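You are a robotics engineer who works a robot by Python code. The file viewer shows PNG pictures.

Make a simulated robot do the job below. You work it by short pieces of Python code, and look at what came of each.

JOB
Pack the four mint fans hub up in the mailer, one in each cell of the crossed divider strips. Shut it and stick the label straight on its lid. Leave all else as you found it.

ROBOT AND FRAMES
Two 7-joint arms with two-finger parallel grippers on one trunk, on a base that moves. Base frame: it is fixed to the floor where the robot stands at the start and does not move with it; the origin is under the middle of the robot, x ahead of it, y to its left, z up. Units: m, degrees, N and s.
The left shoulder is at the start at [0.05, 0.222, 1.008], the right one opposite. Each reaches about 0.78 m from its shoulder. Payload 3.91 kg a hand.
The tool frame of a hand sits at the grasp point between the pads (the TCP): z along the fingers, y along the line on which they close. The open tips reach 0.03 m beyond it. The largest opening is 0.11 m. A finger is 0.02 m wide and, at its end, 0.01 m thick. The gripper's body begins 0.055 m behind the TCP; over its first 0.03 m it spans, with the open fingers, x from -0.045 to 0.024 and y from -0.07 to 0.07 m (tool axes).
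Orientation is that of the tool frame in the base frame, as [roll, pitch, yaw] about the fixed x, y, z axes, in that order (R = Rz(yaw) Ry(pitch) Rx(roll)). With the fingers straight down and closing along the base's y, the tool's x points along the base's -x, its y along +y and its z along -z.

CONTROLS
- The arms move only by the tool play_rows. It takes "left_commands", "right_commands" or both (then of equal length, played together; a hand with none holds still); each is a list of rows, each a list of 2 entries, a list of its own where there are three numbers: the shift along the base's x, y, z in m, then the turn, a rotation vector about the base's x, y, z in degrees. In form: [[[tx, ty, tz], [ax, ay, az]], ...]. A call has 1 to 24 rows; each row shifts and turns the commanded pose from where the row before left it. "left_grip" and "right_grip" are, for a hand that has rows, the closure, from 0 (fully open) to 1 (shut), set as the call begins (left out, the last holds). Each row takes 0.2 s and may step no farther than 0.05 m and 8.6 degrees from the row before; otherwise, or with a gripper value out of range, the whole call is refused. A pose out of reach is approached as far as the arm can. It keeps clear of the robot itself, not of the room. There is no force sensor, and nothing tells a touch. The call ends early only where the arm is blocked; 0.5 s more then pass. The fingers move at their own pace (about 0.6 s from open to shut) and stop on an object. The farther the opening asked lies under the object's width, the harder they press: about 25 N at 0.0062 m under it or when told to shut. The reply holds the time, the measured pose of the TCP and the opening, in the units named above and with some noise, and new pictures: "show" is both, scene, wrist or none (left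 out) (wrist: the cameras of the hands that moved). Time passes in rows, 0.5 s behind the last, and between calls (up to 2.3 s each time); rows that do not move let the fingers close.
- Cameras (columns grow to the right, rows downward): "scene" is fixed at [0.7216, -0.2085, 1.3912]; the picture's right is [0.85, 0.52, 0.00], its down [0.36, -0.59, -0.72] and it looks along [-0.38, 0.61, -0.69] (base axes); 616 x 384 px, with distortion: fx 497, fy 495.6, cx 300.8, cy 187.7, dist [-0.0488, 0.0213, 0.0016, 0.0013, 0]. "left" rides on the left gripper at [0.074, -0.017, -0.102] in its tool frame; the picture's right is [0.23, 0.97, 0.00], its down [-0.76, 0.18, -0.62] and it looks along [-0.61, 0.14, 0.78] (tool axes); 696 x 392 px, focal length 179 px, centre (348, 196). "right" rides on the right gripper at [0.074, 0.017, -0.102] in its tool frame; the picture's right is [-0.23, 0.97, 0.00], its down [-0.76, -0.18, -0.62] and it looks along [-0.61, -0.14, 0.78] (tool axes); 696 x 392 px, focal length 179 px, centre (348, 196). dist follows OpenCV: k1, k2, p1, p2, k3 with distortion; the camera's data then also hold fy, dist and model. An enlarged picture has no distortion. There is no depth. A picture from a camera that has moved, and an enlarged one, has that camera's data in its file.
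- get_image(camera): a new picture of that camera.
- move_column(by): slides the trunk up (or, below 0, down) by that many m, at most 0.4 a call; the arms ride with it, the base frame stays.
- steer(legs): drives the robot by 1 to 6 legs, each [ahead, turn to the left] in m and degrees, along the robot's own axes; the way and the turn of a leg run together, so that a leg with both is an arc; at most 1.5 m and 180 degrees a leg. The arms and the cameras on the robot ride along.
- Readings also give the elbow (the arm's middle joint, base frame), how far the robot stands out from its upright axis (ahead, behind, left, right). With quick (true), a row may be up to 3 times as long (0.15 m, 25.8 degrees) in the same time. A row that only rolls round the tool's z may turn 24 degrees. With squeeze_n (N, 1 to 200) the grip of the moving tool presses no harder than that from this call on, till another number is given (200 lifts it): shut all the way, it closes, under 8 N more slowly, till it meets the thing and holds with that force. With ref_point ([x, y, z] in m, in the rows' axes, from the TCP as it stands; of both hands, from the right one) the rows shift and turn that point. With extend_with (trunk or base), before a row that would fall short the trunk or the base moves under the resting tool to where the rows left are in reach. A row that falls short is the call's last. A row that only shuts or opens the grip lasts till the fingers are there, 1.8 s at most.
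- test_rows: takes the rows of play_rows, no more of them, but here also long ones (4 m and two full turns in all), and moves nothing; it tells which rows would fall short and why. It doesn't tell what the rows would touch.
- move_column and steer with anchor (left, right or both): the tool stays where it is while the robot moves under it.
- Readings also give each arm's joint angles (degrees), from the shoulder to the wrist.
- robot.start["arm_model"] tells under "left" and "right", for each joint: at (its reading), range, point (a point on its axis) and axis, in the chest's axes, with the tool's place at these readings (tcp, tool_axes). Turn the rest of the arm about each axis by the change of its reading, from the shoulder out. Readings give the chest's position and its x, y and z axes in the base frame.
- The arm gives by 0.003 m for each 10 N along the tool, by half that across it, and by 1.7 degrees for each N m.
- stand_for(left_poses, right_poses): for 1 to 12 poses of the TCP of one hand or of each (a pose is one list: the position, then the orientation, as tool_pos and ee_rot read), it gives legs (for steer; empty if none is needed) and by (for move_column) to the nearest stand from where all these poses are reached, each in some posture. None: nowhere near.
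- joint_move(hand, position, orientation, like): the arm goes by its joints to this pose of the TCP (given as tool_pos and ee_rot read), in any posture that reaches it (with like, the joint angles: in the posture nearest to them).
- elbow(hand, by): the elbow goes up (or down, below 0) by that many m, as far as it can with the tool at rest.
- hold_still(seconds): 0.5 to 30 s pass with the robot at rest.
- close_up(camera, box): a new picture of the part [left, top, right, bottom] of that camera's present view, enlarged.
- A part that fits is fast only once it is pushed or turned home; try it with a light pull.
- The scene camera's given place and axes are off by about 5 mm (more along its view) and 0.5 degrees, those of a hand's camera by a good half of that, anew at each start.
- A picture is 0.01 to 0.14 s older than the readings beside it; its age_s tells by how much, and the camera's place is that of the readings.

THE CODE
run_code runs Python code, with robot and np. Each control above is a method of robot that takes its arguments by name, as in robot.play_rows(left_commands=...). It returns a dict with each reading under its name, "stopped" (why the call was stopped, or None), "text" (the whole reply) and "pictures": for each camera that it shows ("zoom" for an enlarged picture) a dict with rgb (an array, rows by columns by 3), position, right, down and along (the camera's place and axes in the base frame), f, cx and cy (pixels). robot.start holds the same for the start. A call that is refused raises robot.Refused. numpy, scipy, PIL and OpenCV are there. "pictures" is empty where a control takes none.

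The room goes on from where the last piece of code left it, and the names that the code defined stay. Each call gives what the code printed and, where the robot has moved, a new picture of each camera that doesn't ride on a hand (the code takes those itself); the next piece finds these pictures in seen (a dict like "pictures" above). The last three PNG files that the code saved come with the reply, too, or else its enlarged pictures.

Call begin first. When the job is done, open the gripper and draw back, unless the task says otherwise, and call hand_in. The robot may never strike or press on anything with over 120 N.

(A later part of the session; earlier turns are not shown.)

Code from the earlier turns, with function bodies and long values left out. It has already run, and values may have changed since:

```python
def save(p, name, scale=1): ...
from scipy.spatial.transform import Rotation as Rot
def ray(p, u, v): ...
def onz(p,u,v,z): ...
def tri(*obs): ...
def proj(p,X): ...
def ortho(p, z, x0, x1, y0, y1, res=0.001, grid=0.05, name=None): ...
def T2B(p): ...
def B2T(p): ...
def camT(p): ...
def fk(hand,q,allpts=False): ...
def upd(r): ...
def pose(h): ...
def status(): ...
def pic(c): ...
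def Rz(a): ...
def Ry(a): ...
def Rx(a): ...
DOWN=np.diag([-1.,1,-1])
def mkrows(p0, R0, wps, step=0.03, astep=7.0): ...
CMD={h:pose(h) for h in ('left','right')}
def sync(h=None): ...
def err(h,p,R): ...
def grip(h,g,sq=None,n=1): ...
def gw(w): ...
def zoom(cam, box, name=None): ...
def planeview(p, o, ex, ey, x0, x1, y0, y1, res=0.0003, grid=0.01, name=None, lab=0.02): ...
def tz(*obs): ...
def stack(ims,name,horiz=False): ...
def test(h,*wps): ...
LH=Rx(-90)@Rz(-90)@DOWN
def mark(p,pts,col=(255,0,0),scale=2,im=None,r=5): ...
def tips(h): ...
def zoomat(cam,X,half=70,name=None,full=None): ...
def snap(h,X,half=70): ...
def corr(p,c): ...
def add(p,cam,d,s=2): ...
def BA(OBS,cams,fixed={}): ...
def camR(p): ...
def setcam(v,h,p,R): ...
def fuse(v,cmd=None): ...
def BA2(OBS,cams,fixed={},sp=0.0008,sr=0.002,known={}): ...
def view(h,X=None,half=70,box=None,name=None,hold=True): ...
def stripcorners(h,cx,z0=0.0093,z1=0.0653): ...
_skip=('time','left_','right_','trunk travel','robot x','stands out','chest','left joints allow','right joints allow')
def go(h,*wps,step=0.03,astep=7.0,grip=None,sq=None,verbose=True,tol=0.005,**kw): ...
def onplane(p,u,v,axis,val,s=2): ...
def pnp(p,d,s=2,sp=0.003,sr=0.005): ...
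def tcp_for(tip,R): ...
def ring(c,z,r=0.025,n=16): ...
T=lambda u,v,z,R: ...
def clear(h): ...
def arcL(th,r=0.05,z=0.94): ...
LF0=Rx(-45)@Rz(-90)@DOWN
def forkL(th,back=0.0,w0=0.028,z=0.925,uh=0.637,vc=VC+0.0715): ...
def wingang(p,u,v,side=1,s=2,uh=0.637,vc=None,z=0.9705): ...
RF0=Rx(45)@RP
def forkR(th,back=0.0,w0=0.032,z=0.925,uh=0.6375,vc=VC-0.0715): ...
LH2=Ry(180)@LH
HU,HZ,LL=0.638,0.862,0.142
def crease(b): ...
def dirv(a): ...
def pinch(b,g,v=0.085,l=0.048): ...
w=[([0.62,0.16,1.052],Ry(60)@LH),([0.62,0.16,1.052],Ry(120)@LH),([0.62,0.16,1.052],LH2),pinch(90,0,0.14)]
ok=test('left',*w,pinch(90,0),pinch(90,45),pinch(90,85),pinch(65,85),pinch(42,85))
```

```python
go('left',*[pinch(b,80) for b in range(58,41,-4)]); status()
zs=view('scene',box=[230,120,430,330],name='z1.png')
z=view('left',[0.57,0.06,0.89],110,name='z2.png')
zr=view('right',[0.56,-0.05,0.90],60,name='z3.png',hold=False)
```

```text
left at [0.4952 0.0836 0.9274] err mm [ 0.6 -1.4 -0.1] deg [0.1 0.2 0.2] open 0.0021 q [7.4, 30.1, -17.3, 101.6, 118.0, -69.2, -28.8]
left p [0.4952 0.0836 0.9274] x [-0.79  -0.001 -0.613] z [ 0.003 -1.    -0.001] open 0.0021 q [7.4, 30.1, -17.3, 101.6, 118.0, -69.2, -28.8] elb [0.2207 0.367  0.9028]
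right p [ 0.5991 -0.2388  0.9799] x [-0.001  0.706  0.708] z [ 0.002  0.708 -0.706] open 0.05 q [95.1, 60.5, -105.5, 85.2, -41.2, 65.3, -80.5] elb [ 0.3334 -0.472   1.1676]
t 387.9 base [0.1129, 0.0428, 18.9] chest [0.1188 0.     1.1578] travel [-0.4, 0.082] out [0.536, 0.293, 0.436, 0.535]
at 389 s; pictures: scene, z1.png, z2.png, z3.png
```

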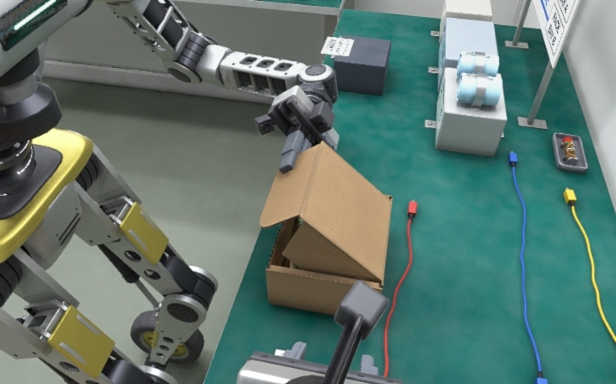

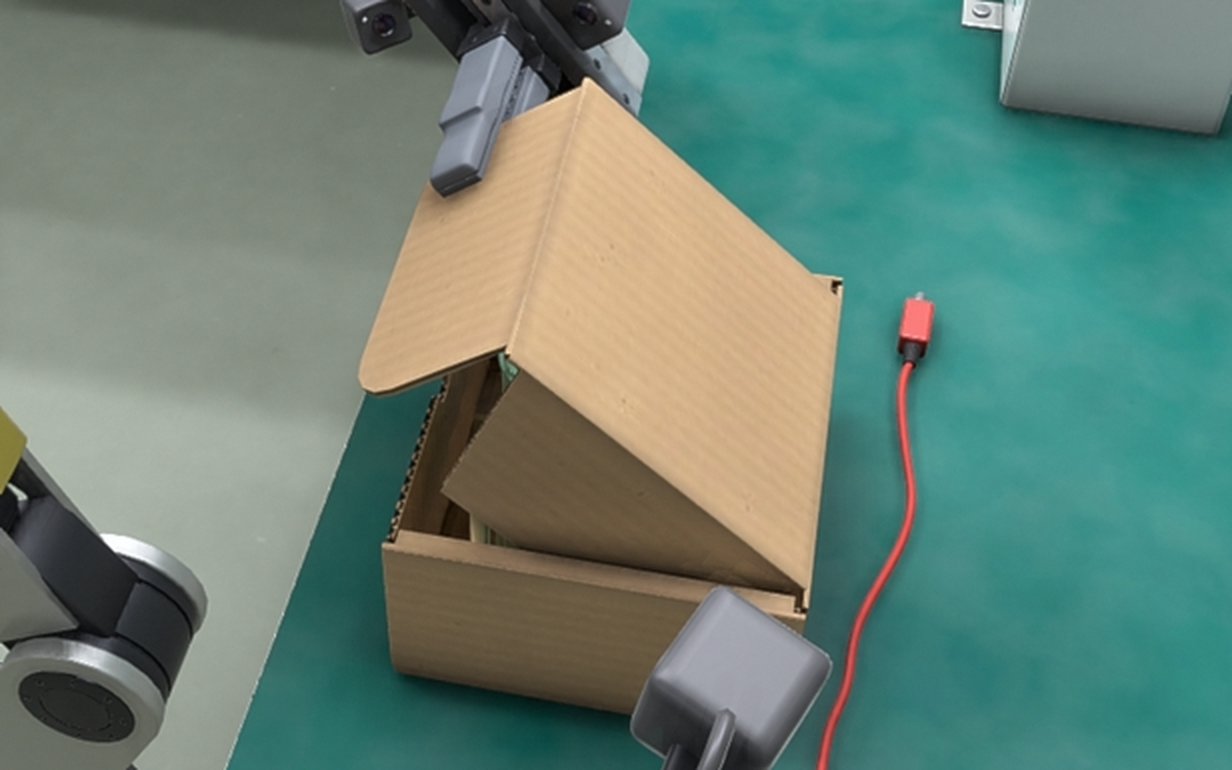

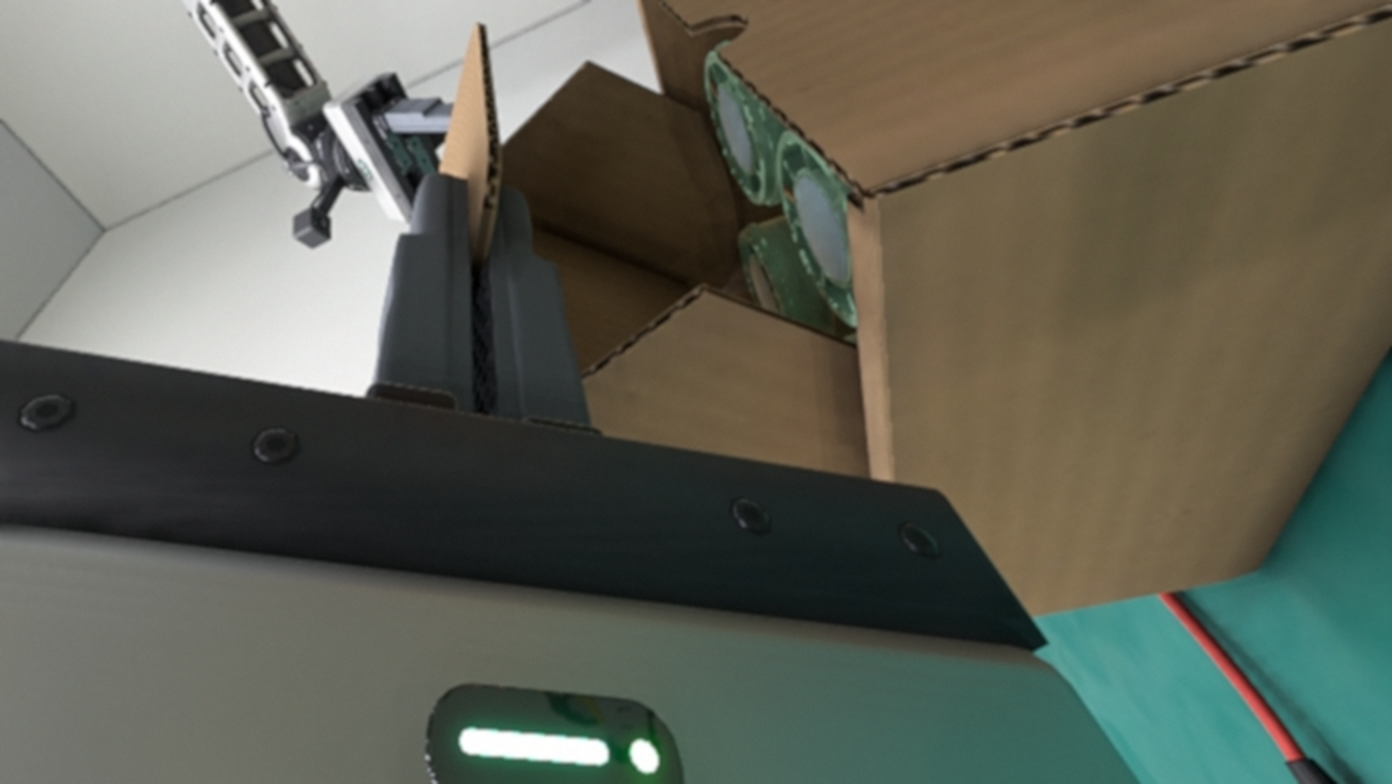

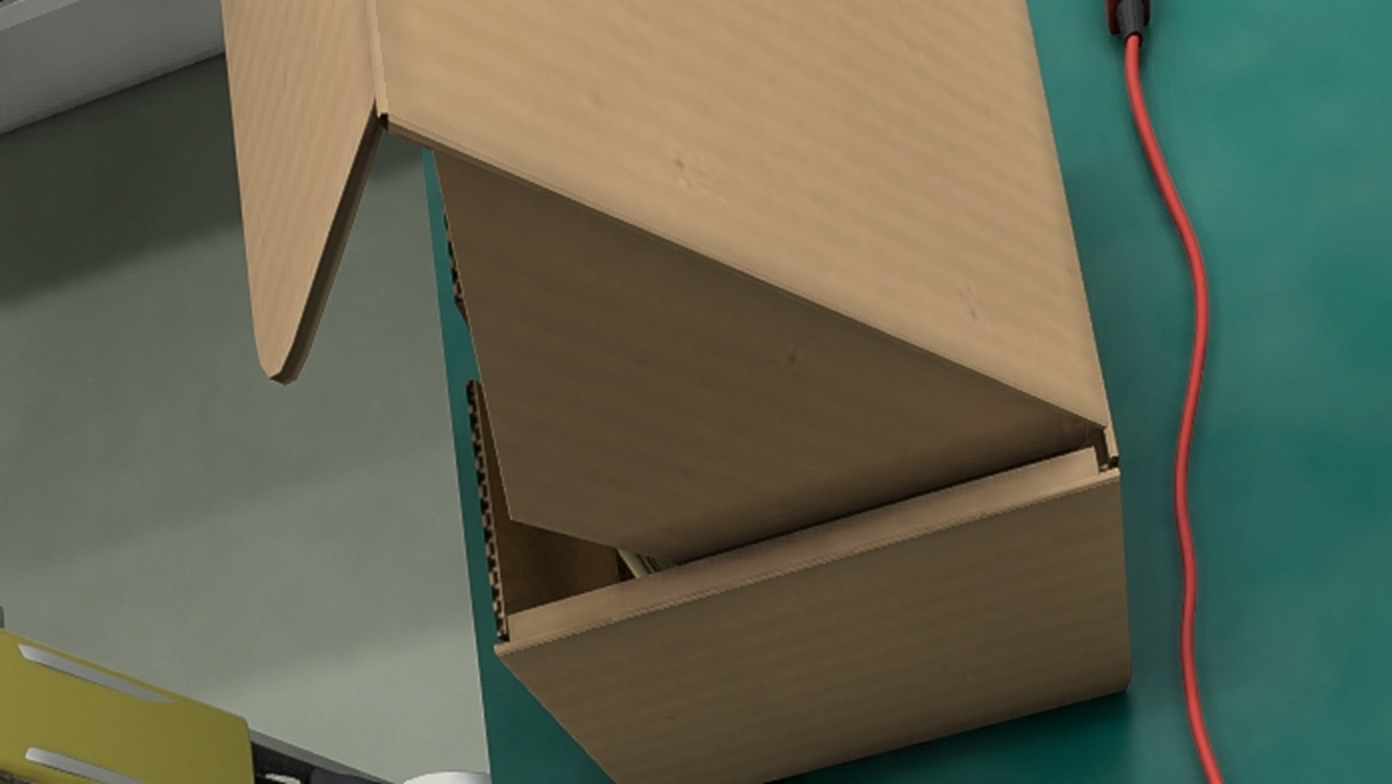

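```python
def nrm(b): 
    b=np.radians(b); return np.array([np.sin(b),0,np.cos(b)])
def press(b,off=0.0,s=0.07,v=0.017,hu=None):
    R=Ry(b)@RF0; tip=np.array([HU if hu is None else hu,v,HZ])+s*dirv(b)+(0.0018+0.0065+off)*nrm(b)
    return (tcp_for(tip,R),R)
w=[press(42,0.06,v=-0.10),press(42,0.03),press(42,0.006)]
ok=test('right',*w,press(42),press(25),press(0))
if ok:
    go('right',*w,grip=1.0,step=0.02,astep=6)
    go('right',press(42,0.0),step=0.002)
    zr=view('right',[0.58,0.0,0.91],80,name='z3.png')
    z=view('left',[0.57,0.06,0.89],110,name='z2.png',hold=False)
```

```text
right 6 rows: every row is in reach
right at [ 0.6096 -0.0018  0.9351] err mm [-0.2  2.5 -0.1] deg [ 0.1 -0.2 -0.1] open 0.0001 q [84.6, 13.7, -108.2, 48.7, -21.1, 80.1, -53.5]
right at [ 0.6061 -0.0024  0.9316] err mm [0.4 1.9 0.8] deg [ 0.1 -0.   0.1] open 0.0001 q [84.2, 14.3, -108.3, 49.9, -21.4, 79.4, -53.6]
at 394 s; pictures: scene, z3.png, z2.png
```

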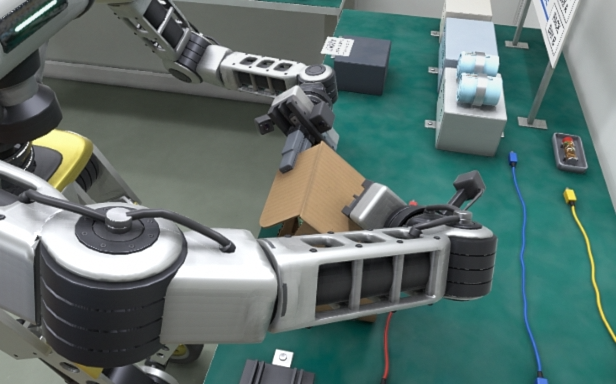

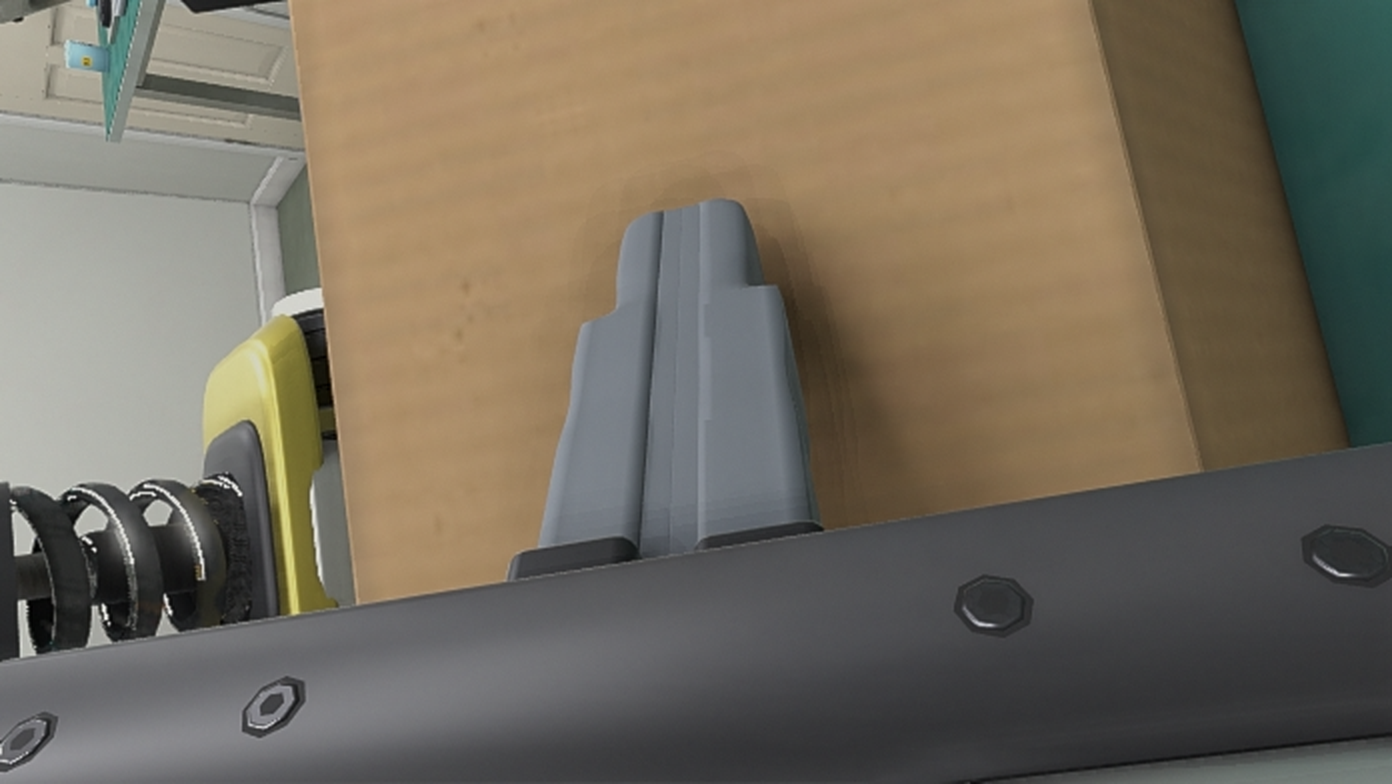

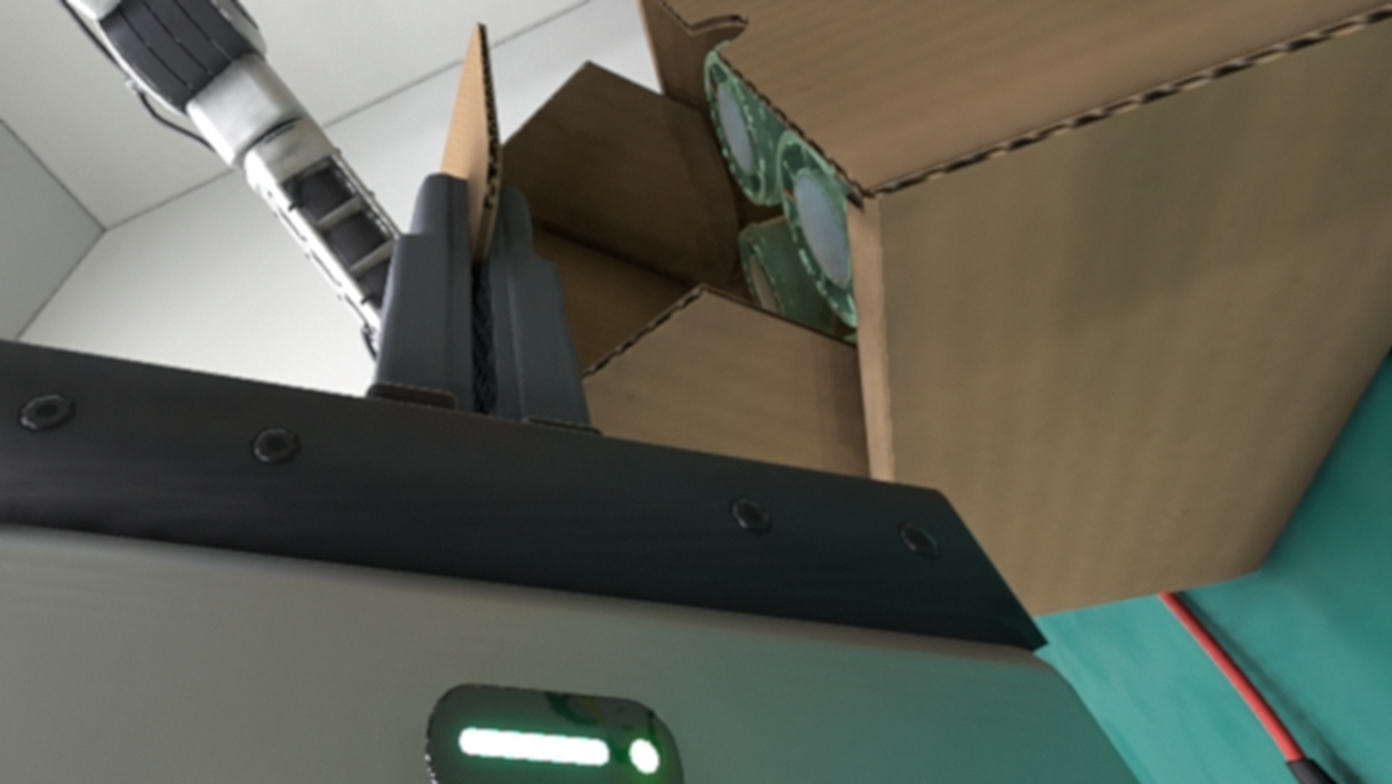

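```python
go('left',*[pinch(42,g) for g in (75,70,65,60)])
grip('left',gw(0.018),n=2)
go('left',pinch(42,60,0.15),step=0.015)
w=[([0.47,0.17,0.96],Ry(-60)@LH2@Rx(0) if False else Ry(-135)@LH2),T(0.45,0.13,0.92,LF0)]
if test('left',*w,T(0.44,0.035,0.92,LF0),T(0.488,0.035,0.88,LF0)):
    go('left',*w,grip=1.0,astep=6); status()
    z=view('left',[0.52,0.06,0.90],80,name='z2.png')
    zs=view('scene',box=[230,120,430,330],name='z1.png',hold=False)
```

```text
left at [0.4875 0.0837 0.9423] err mm [ 0.7 -1.3  0.1] deg [ 0.1 -0.2  0. ] open 0.0021 q [7.7, 34.0, -19.1, 105.7, 120.6, -65.5, -7.5]
left opening 0.0181
left at [0.4875 0.1484 0.9415] err mm [ 0.7 -1.6 -0.7] deg [ 0.1 -0.2  0. ] open 0.0181 q [4.6, 39.3, -11.4, 101.9, 127.7, -73.6, -11.4]
left 4 rows: every row is in reach
left at [0.4509 0.1498 0.9424] err mm [ 0.9 -1.4  1.2] deg [ 0.1 -0.2  0. ] open 0.0001 q [13.5, 49.5, -15.4, 126.7, 90.6, -82.1, -45.0]
left p [0.4509 0.1498 0.9424] x [ 0.002  0.708 -0.706] z [ 0.003 -0.706 -0.708] open 0.0001 q [13.5, 49.5, -15.4, 126.7, 90.6, -82.1, -45.0] elb [0.2368 0.4463 0.9701]
right p [ 0.6052 -0.0022  0.9303] x [0.472 0.708 0.525] z [-0.475  0.706 -0.525] open 0.0001 q [83.9, 14.2, -108.3, 49.7, -21.5, 79.3, -53.9] elb [ 0.4584 -0.2774  1.121 ]
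t 400.7 base [0.1129, 0.0428, 18.9] chest [0.1203 0.0011 1.1583] travel [-0.4, 0.082] out [0.624, 0.293, 0.52, 0.348]
at 401 s; pictures: scene, z2.png, z1.png
```

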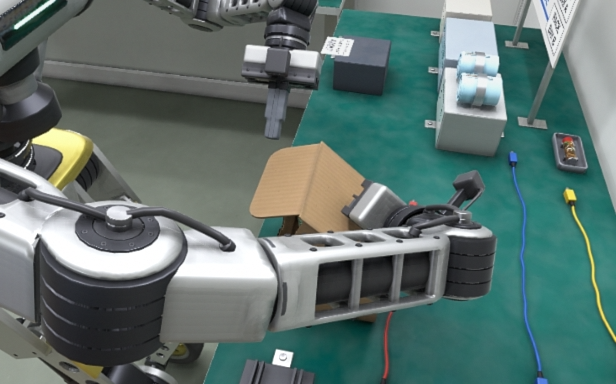

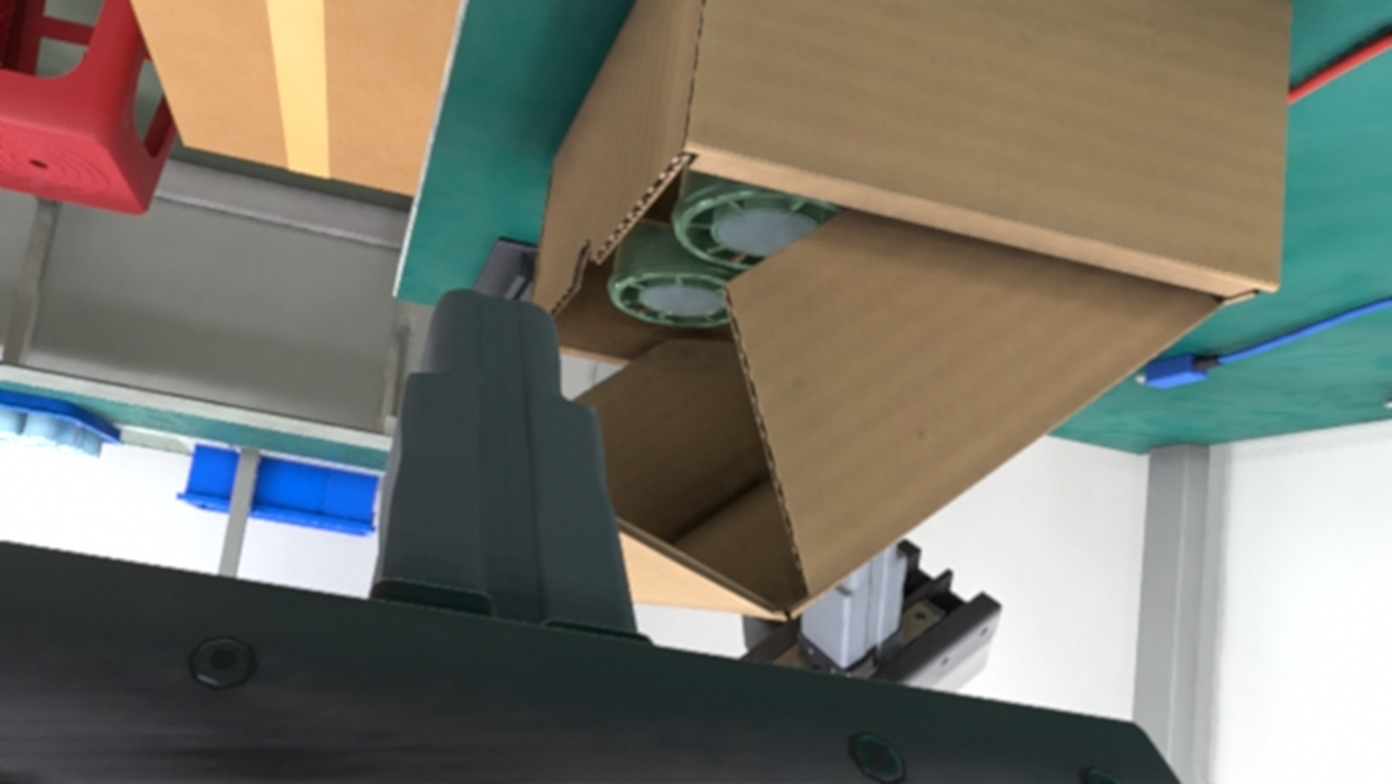

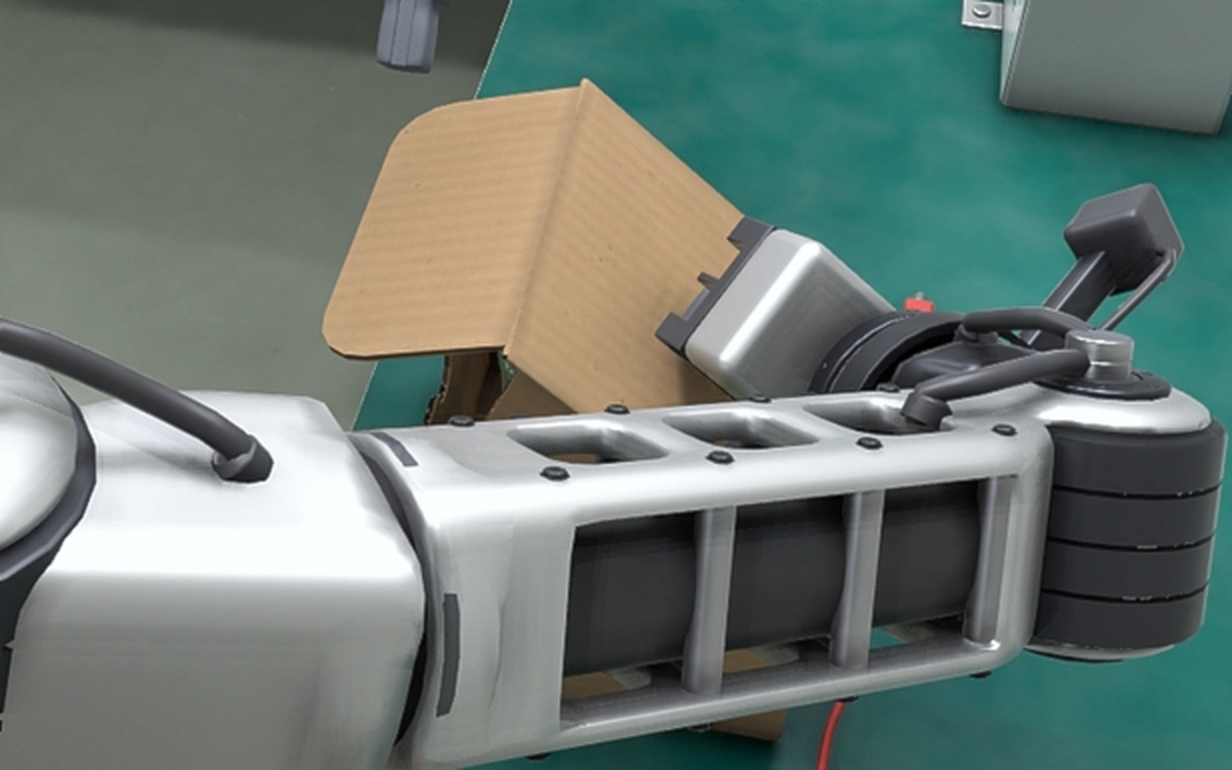

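```python
print(onplane(z,787,617,1,0.092), onplane(z,688,150,1,0.105), onplane(z,1278,290,1,0.105))
go('right',press(39),press(35),step=0.005)
LP=Rx(-65)@Rz(-90)@DOWN
def push(b,g,off=0.0,l=0.055,v=0.035,du=0.0):
    a=b-g; Q=crease(b)+l*dirv(a)+(0.0018+off)*nrm(a); Q[1]=v
    return T(Q[0]-0.0105+du,v,Q[2]+0.0085,LP)
w=[T(0.44,0.13,0.96,LP),push(35,56,0.025),push(35,56,0.004)]
if test('left',*w,push(35,80),push(35,107)):
    go('left',*w,astep=6,step=0.02); status()
    z=view('left',[0.51,0.06,0.90],80,name='z2.png')
    zs=view('scene',box=[230,120,430,330],name='z1.png',hold=False)
```

```text
[0.5331 0.092  0.9571] [0.4912 0.105  0.8624] [0.6409 0.105  0.8614]
right at [ 0.5976 -0.0026  0.9259] err mm [ 0.1  1.6 -0.4] deg [ 0.2  0.1 -0.3] open 0.0001 q [85.6, 18.9, -108.7, 60.4, -25.0, 69.9, -55.5]
left 5 rows: every row is in reach
left at [0.4562 0.0621 0.9511] err mm [-1.5 -0.1  0.8] deg [ 0.1 -0.1  0.1] open 0.0001 q [12.3, 36.0, -21.6, 123.1, 90.8, -70.2, -48.5]
left p [0.4562 0.0621 0.9511] x [ 0.001  0.424 -0.906] z [ 0.002 -0.906 -0.424] open 0.0001 q [12.3, 36.0, -21.6, 123.1, 90.8, -70.2, -48.5] elb [0.2389 0.3911 0.9256]
right p [ 0.5976 -0.0028  0.9261] x [0.409 0.705 0.579] z [-0.408  0.709 -0.575] open 0.0001 q [85.6, 18.9, -108.7, 60.2, -24.9, 70.2, -55.5] elb [ 0.4558 -0.3025  1.1285]
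t 404.6 base [0.1129, 0.0428, 18.9] chest [0.1203 0.0011 1.1583] travel [-0.4, 0.082] out [0.604, 0.293, 0.462, 0.372]
at 405 s; pictures: scene, z2.png, z1.png
```

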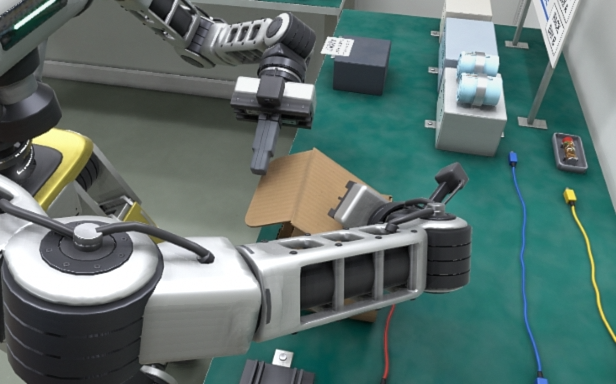

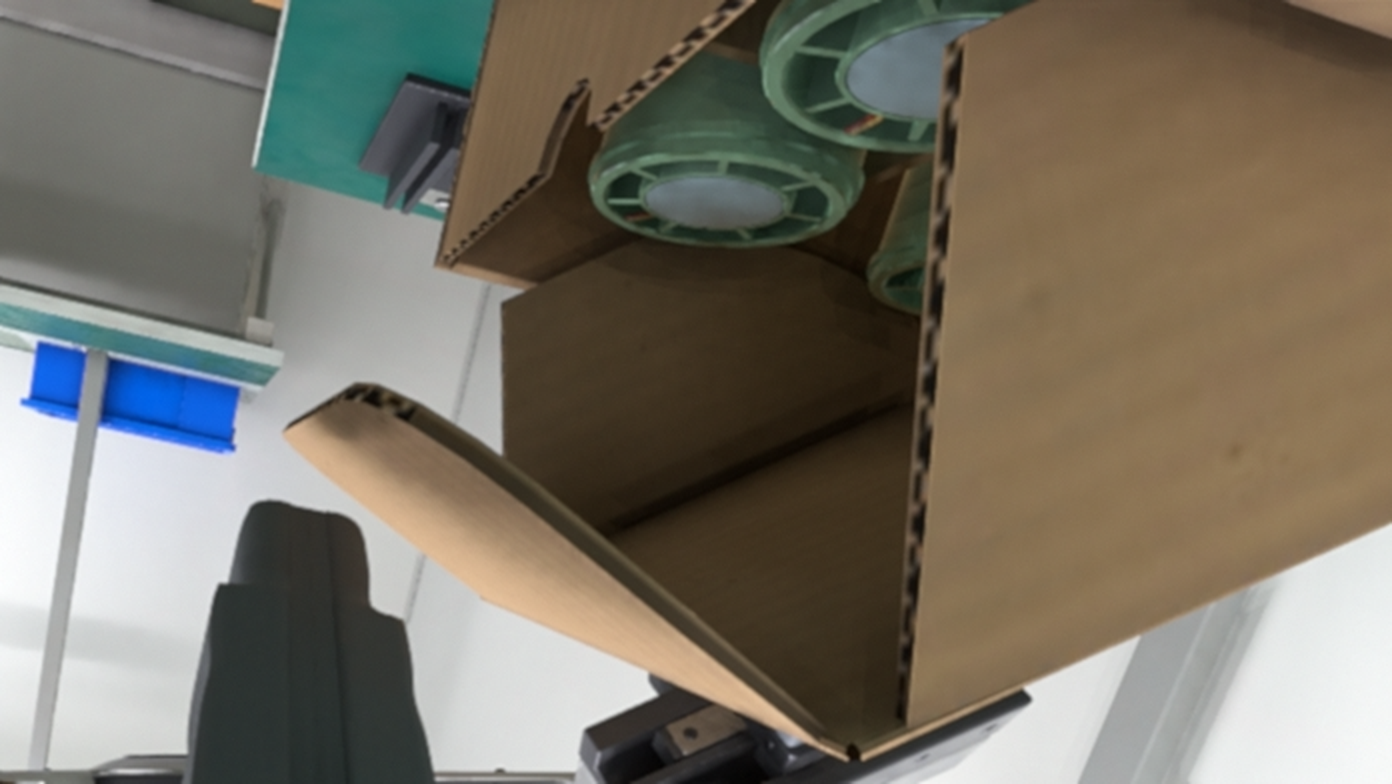

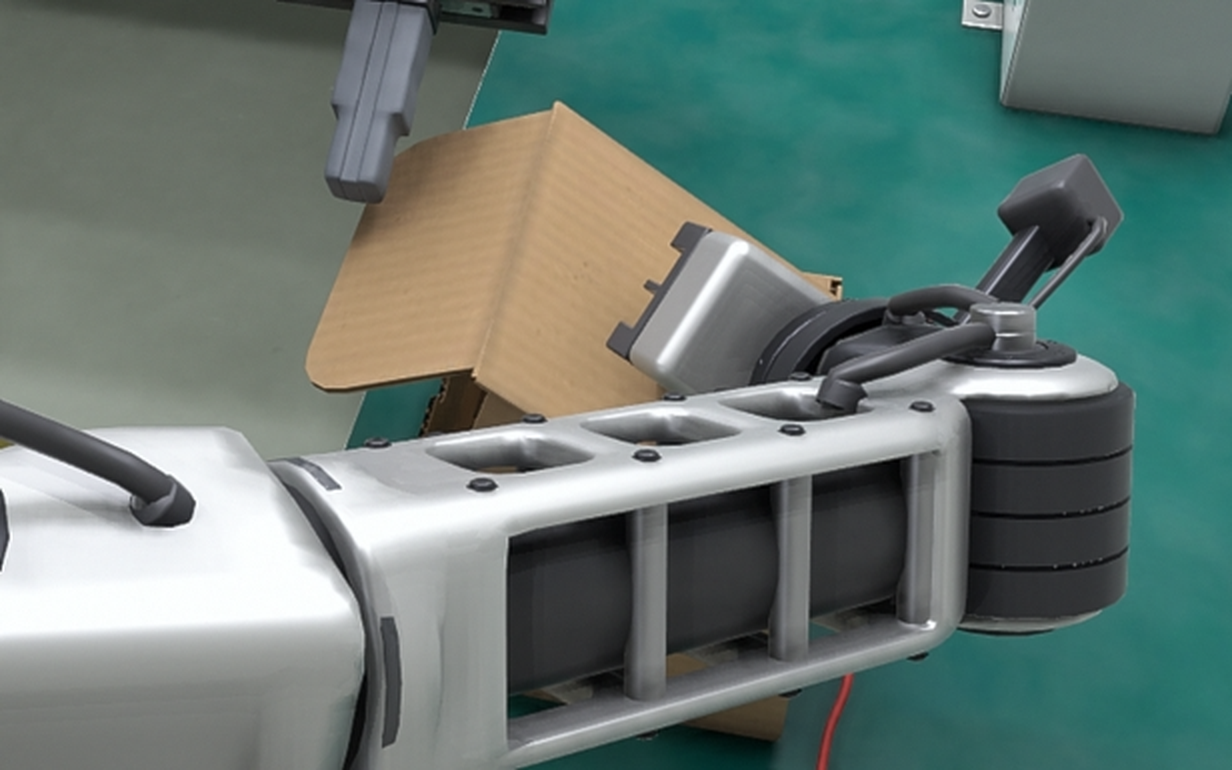

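```python
print('crease',onplane(z,853,752,1,0.092),crease(35),'tip',onplane(z,355,385,1,0.068),onplane(z,287,432,1,-0.02), 'wall far',onplane(z,440,266,1,-0.063))
go('left',*[push(35,g) for g in range(60,86,5)],step=0.006)
z=view('left',[0.505,0.07,0.895],90,name='z2.png')
zs=view('scene',box=[230,120,430,330],name='z1.png',hold=False)
```

```text
crease [0.5238 0.092  0.9448] [0.5217 0.     0.9434] tip [0.4572 0.068  0.9132] [ 0.4571 -0.02    0.9148] wall far [ 0.4924 -0.063   0.8615]
left at [0.4748 0.0609 0.9253] err mm [ 0.3 -1.3  1.6] deg [ 0.1 -0.1 -0.1] open 0.0001 q [12.8, 34.2, -23.2, 116.9, 90.7, -69.9, -54.1]
at 407 s; pictures: scene, z2.png, z1.png
```

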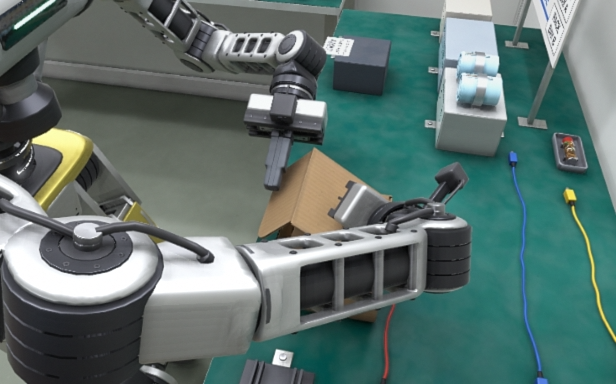

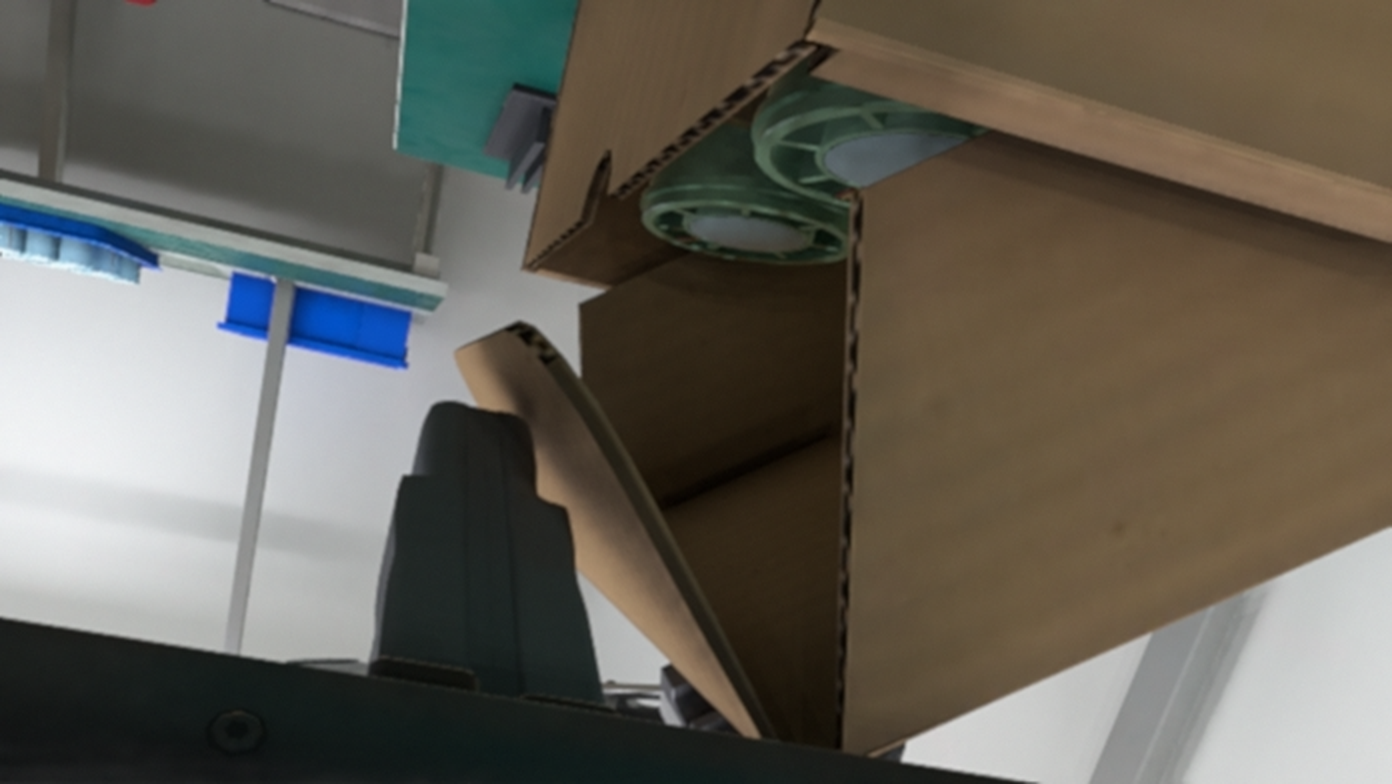

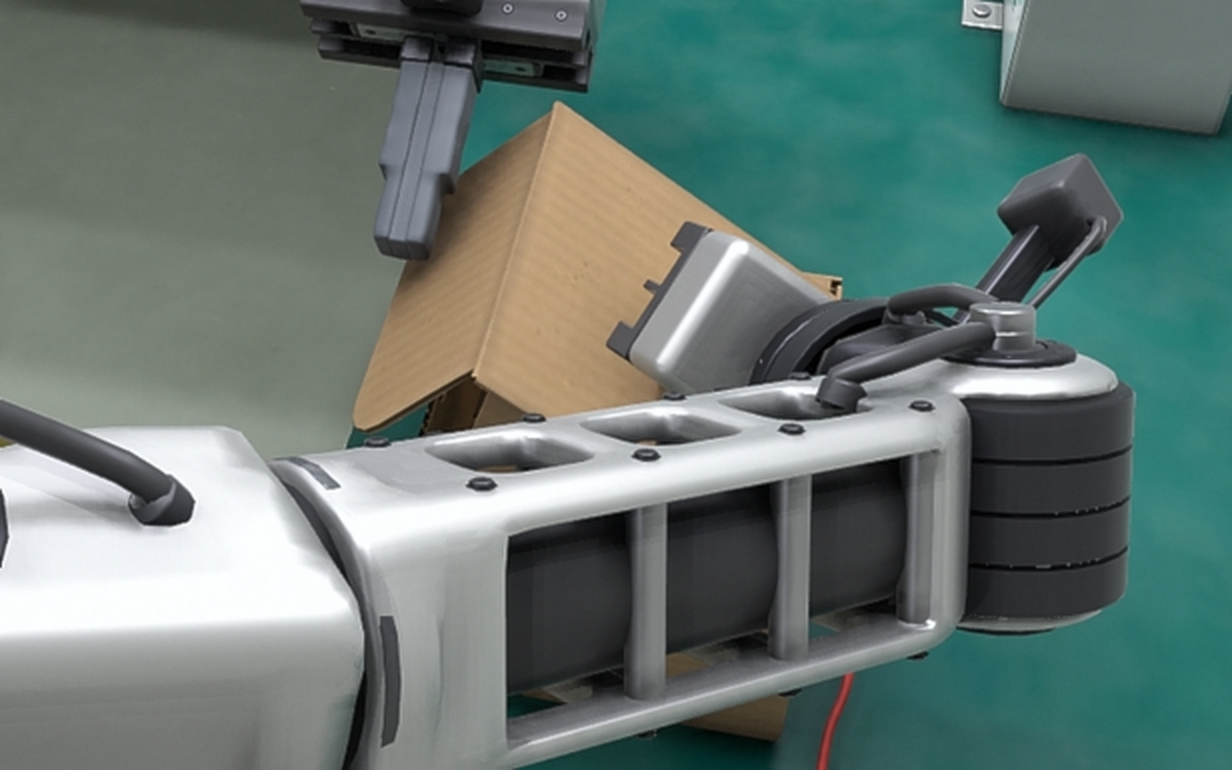

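```python
def go2(WL,WR,tol=0.006,**kw):
    rows={}
    for h,W in (('left',WL),('right',WR)):
        p0,R0=CMD[h]; rr=[]
        for p1,R1 in W:
            rr.append([T2B(np.asarray(p1)-p0).tolist(),T2B(Rot.from_matrix(R1@R0.T).as_rotvec(degrees=True)).tolist()]); p0,R0=np.asarray(p1),R1
        rows[h+'_commands']=rr
    r=upd(robot.play_rows(**rows,**kw))
    extra=[l for l in r['text'].split('\n') if not l.startswith(_skip)]
    if extra or r.get('stopped'): print('NOTE',extra); sync(); raise RuntimeError('short')
    for h,W in (('left',WL),('right',WR)):
        CMD[h]=(np.asarray(W[-1][0]),W[-1][1]); e=err(h,*CMD[h]); print(h,pose(h)[0],(e[0]*1000).round(1),e[1].round(1))
go('left',*[push(35,g) for g in (89,93,97,101,104,107)],step=0.006)
z=view('left',[0.505,0.07,0.88],80,name='z2.png')
zs=view('scene',box=[230,120,430,330],name='z1.png',hold=False)
```

```text
left at [0.491  0.0613 0.9125] err mm [-1.5 -0.9 -0.4] deg [ 0.2 -0.  -0.1] open 0.0001 q [14.9, 32.6, -24.2, 111.8, 91.0, -70.4, -57.0]
at 409 s; pictures: scene, z2.png, z1.png
```

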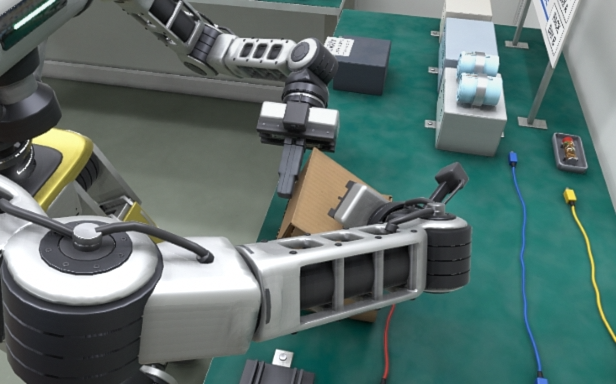

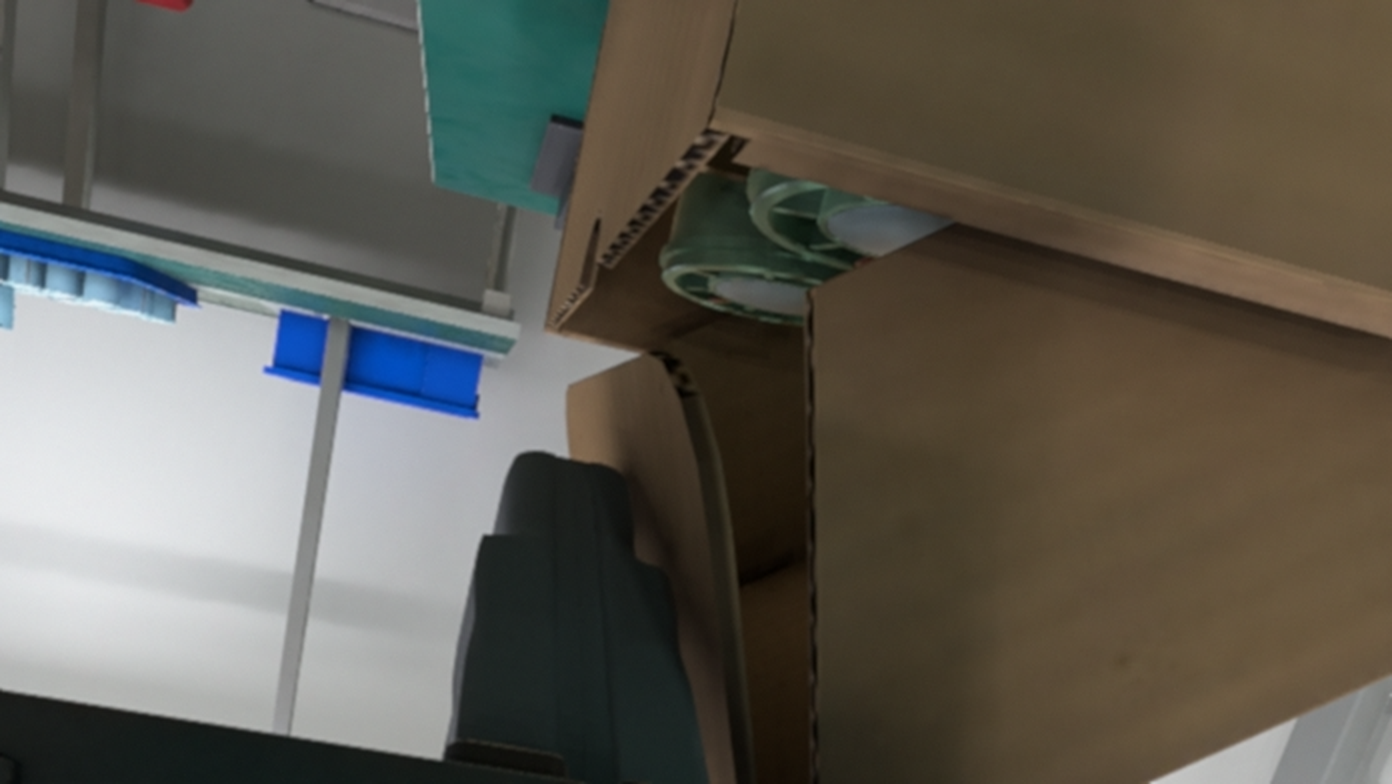

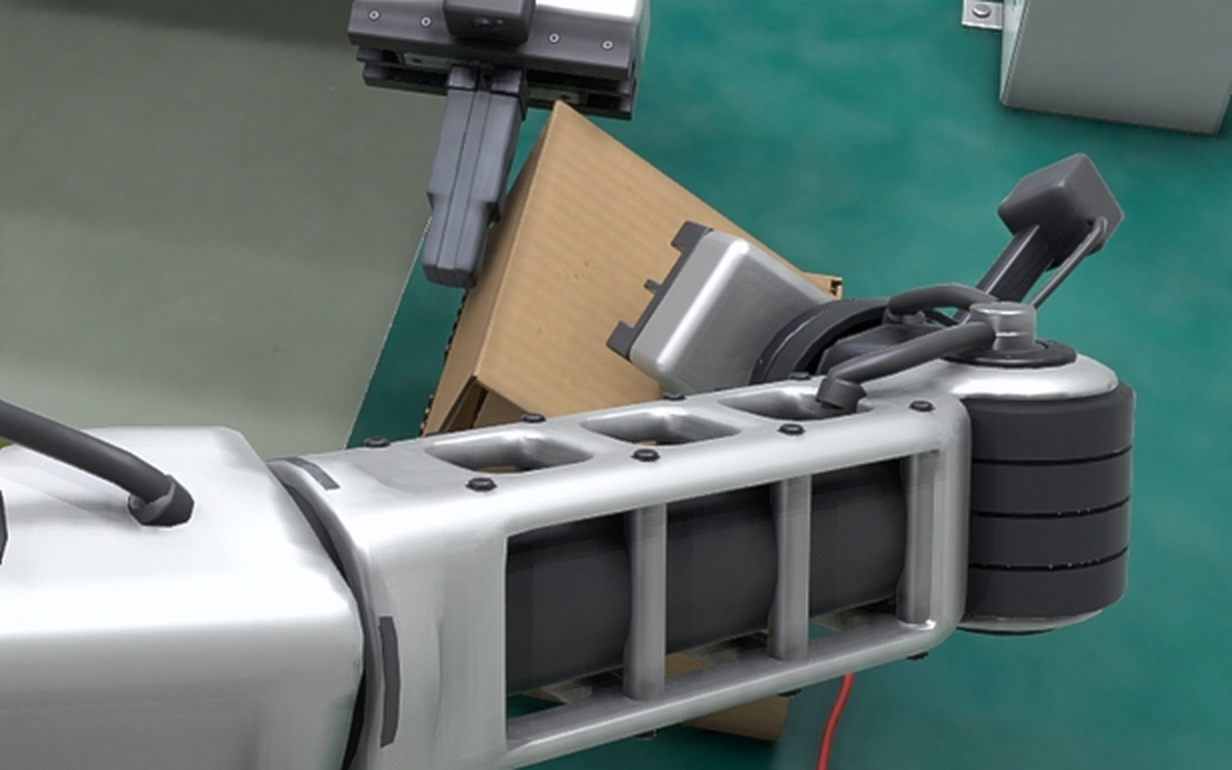

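```python
print('tip outer',onplane(z,647,353,1,0.068),onplane(z,568,386,1,-0.025),'wall inner',onplane(z,730,135,1,0.100),onplane(z,612,267,1,0.033),onplane(z,558,328,1,-0.056))
print('model tip',crease(35)+0.07*dirv(35-107))
go2([push(b,107) for b in (34,33,32,31)],[press(b) for b in (34,33,32,31)])
z=view('left',[0.502,0.07,0.87],66,name='z2.png')
```

```text
tip outer [0.4959 0.068  0.8766] [ 0.4961 -0.025   0.8763] wall inner [0.4933 0.1    0.8604] [0.4934 0.033  0.8604] [ 0.4935 -0.056   0.8603]
model tip [0.5    0.     0.8769]
left [0.4912 0.0619 0.9035] [ 0.5 -0.3  0.1] [ 0.1 -0.1  0.1]
right [ 0.5931 -0.0026  0.9239] [-0.1  1.6  0.5] [-0.  -0.  -0.1]
at 411 s; pictures: scene, z2.png
```

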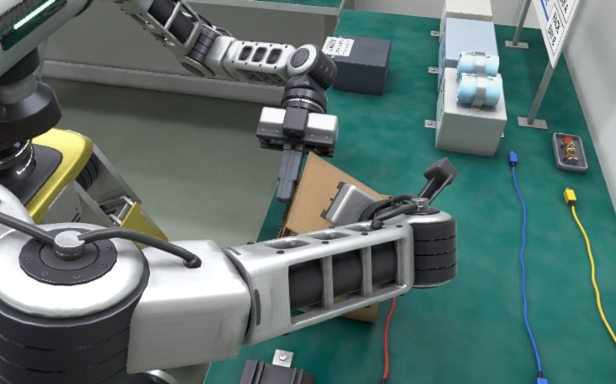

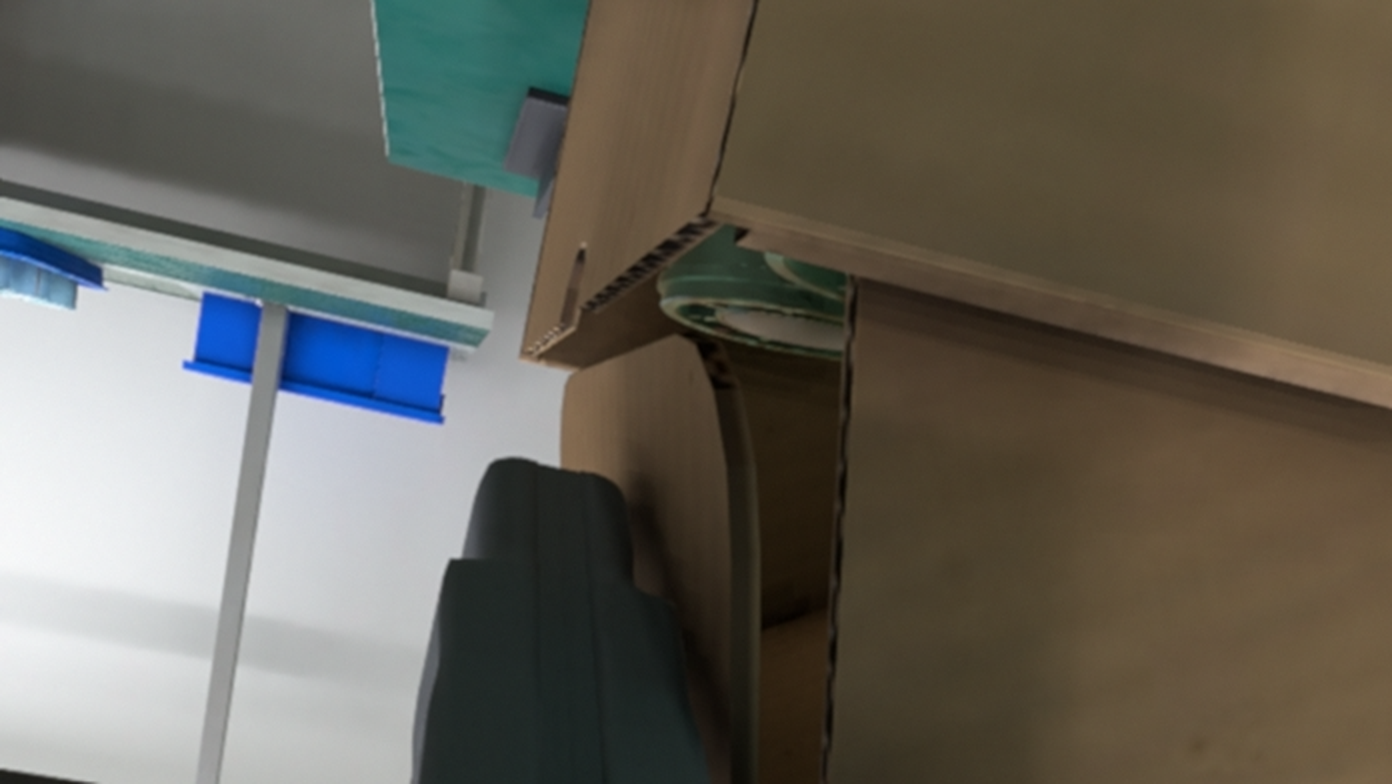

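```python
print('tip outer',onplane(z,680,334,1,0.068),onplane(z,568,376,1,-0.025),'wall inner',onplane(z,722,224,1,0.100),onplane(z,588,312,1,0.033))
go2([push(b,107.5) for b in (30,29,28,27,26)],[press(b) for b in (30,29,28,27,26)])
z=view('left',[0.502,0.07,0.87],66,name='z2.png')
zs=view('scene',box=[230,120,430,330],name='z1.png',hold=False)
```

```text
tip outer [0.4984 0.068  0.8659] [ 0.4981 -0.025   0.8658] wall inner [0.493  0.1    0.8615] [0.4923 0.033  0.8612]
left [0.4889 0.0613 0.892 ] [-1.1 -0.9  0.7] [ 0.1 -0.1  0.2]
right [ 0.5873 -0.0024  0.9187] [-0.7  1.8 -0.5] [-0.1  0.  -0.5]
at 413 s; pictures: scene, z2.png, z1.png
```

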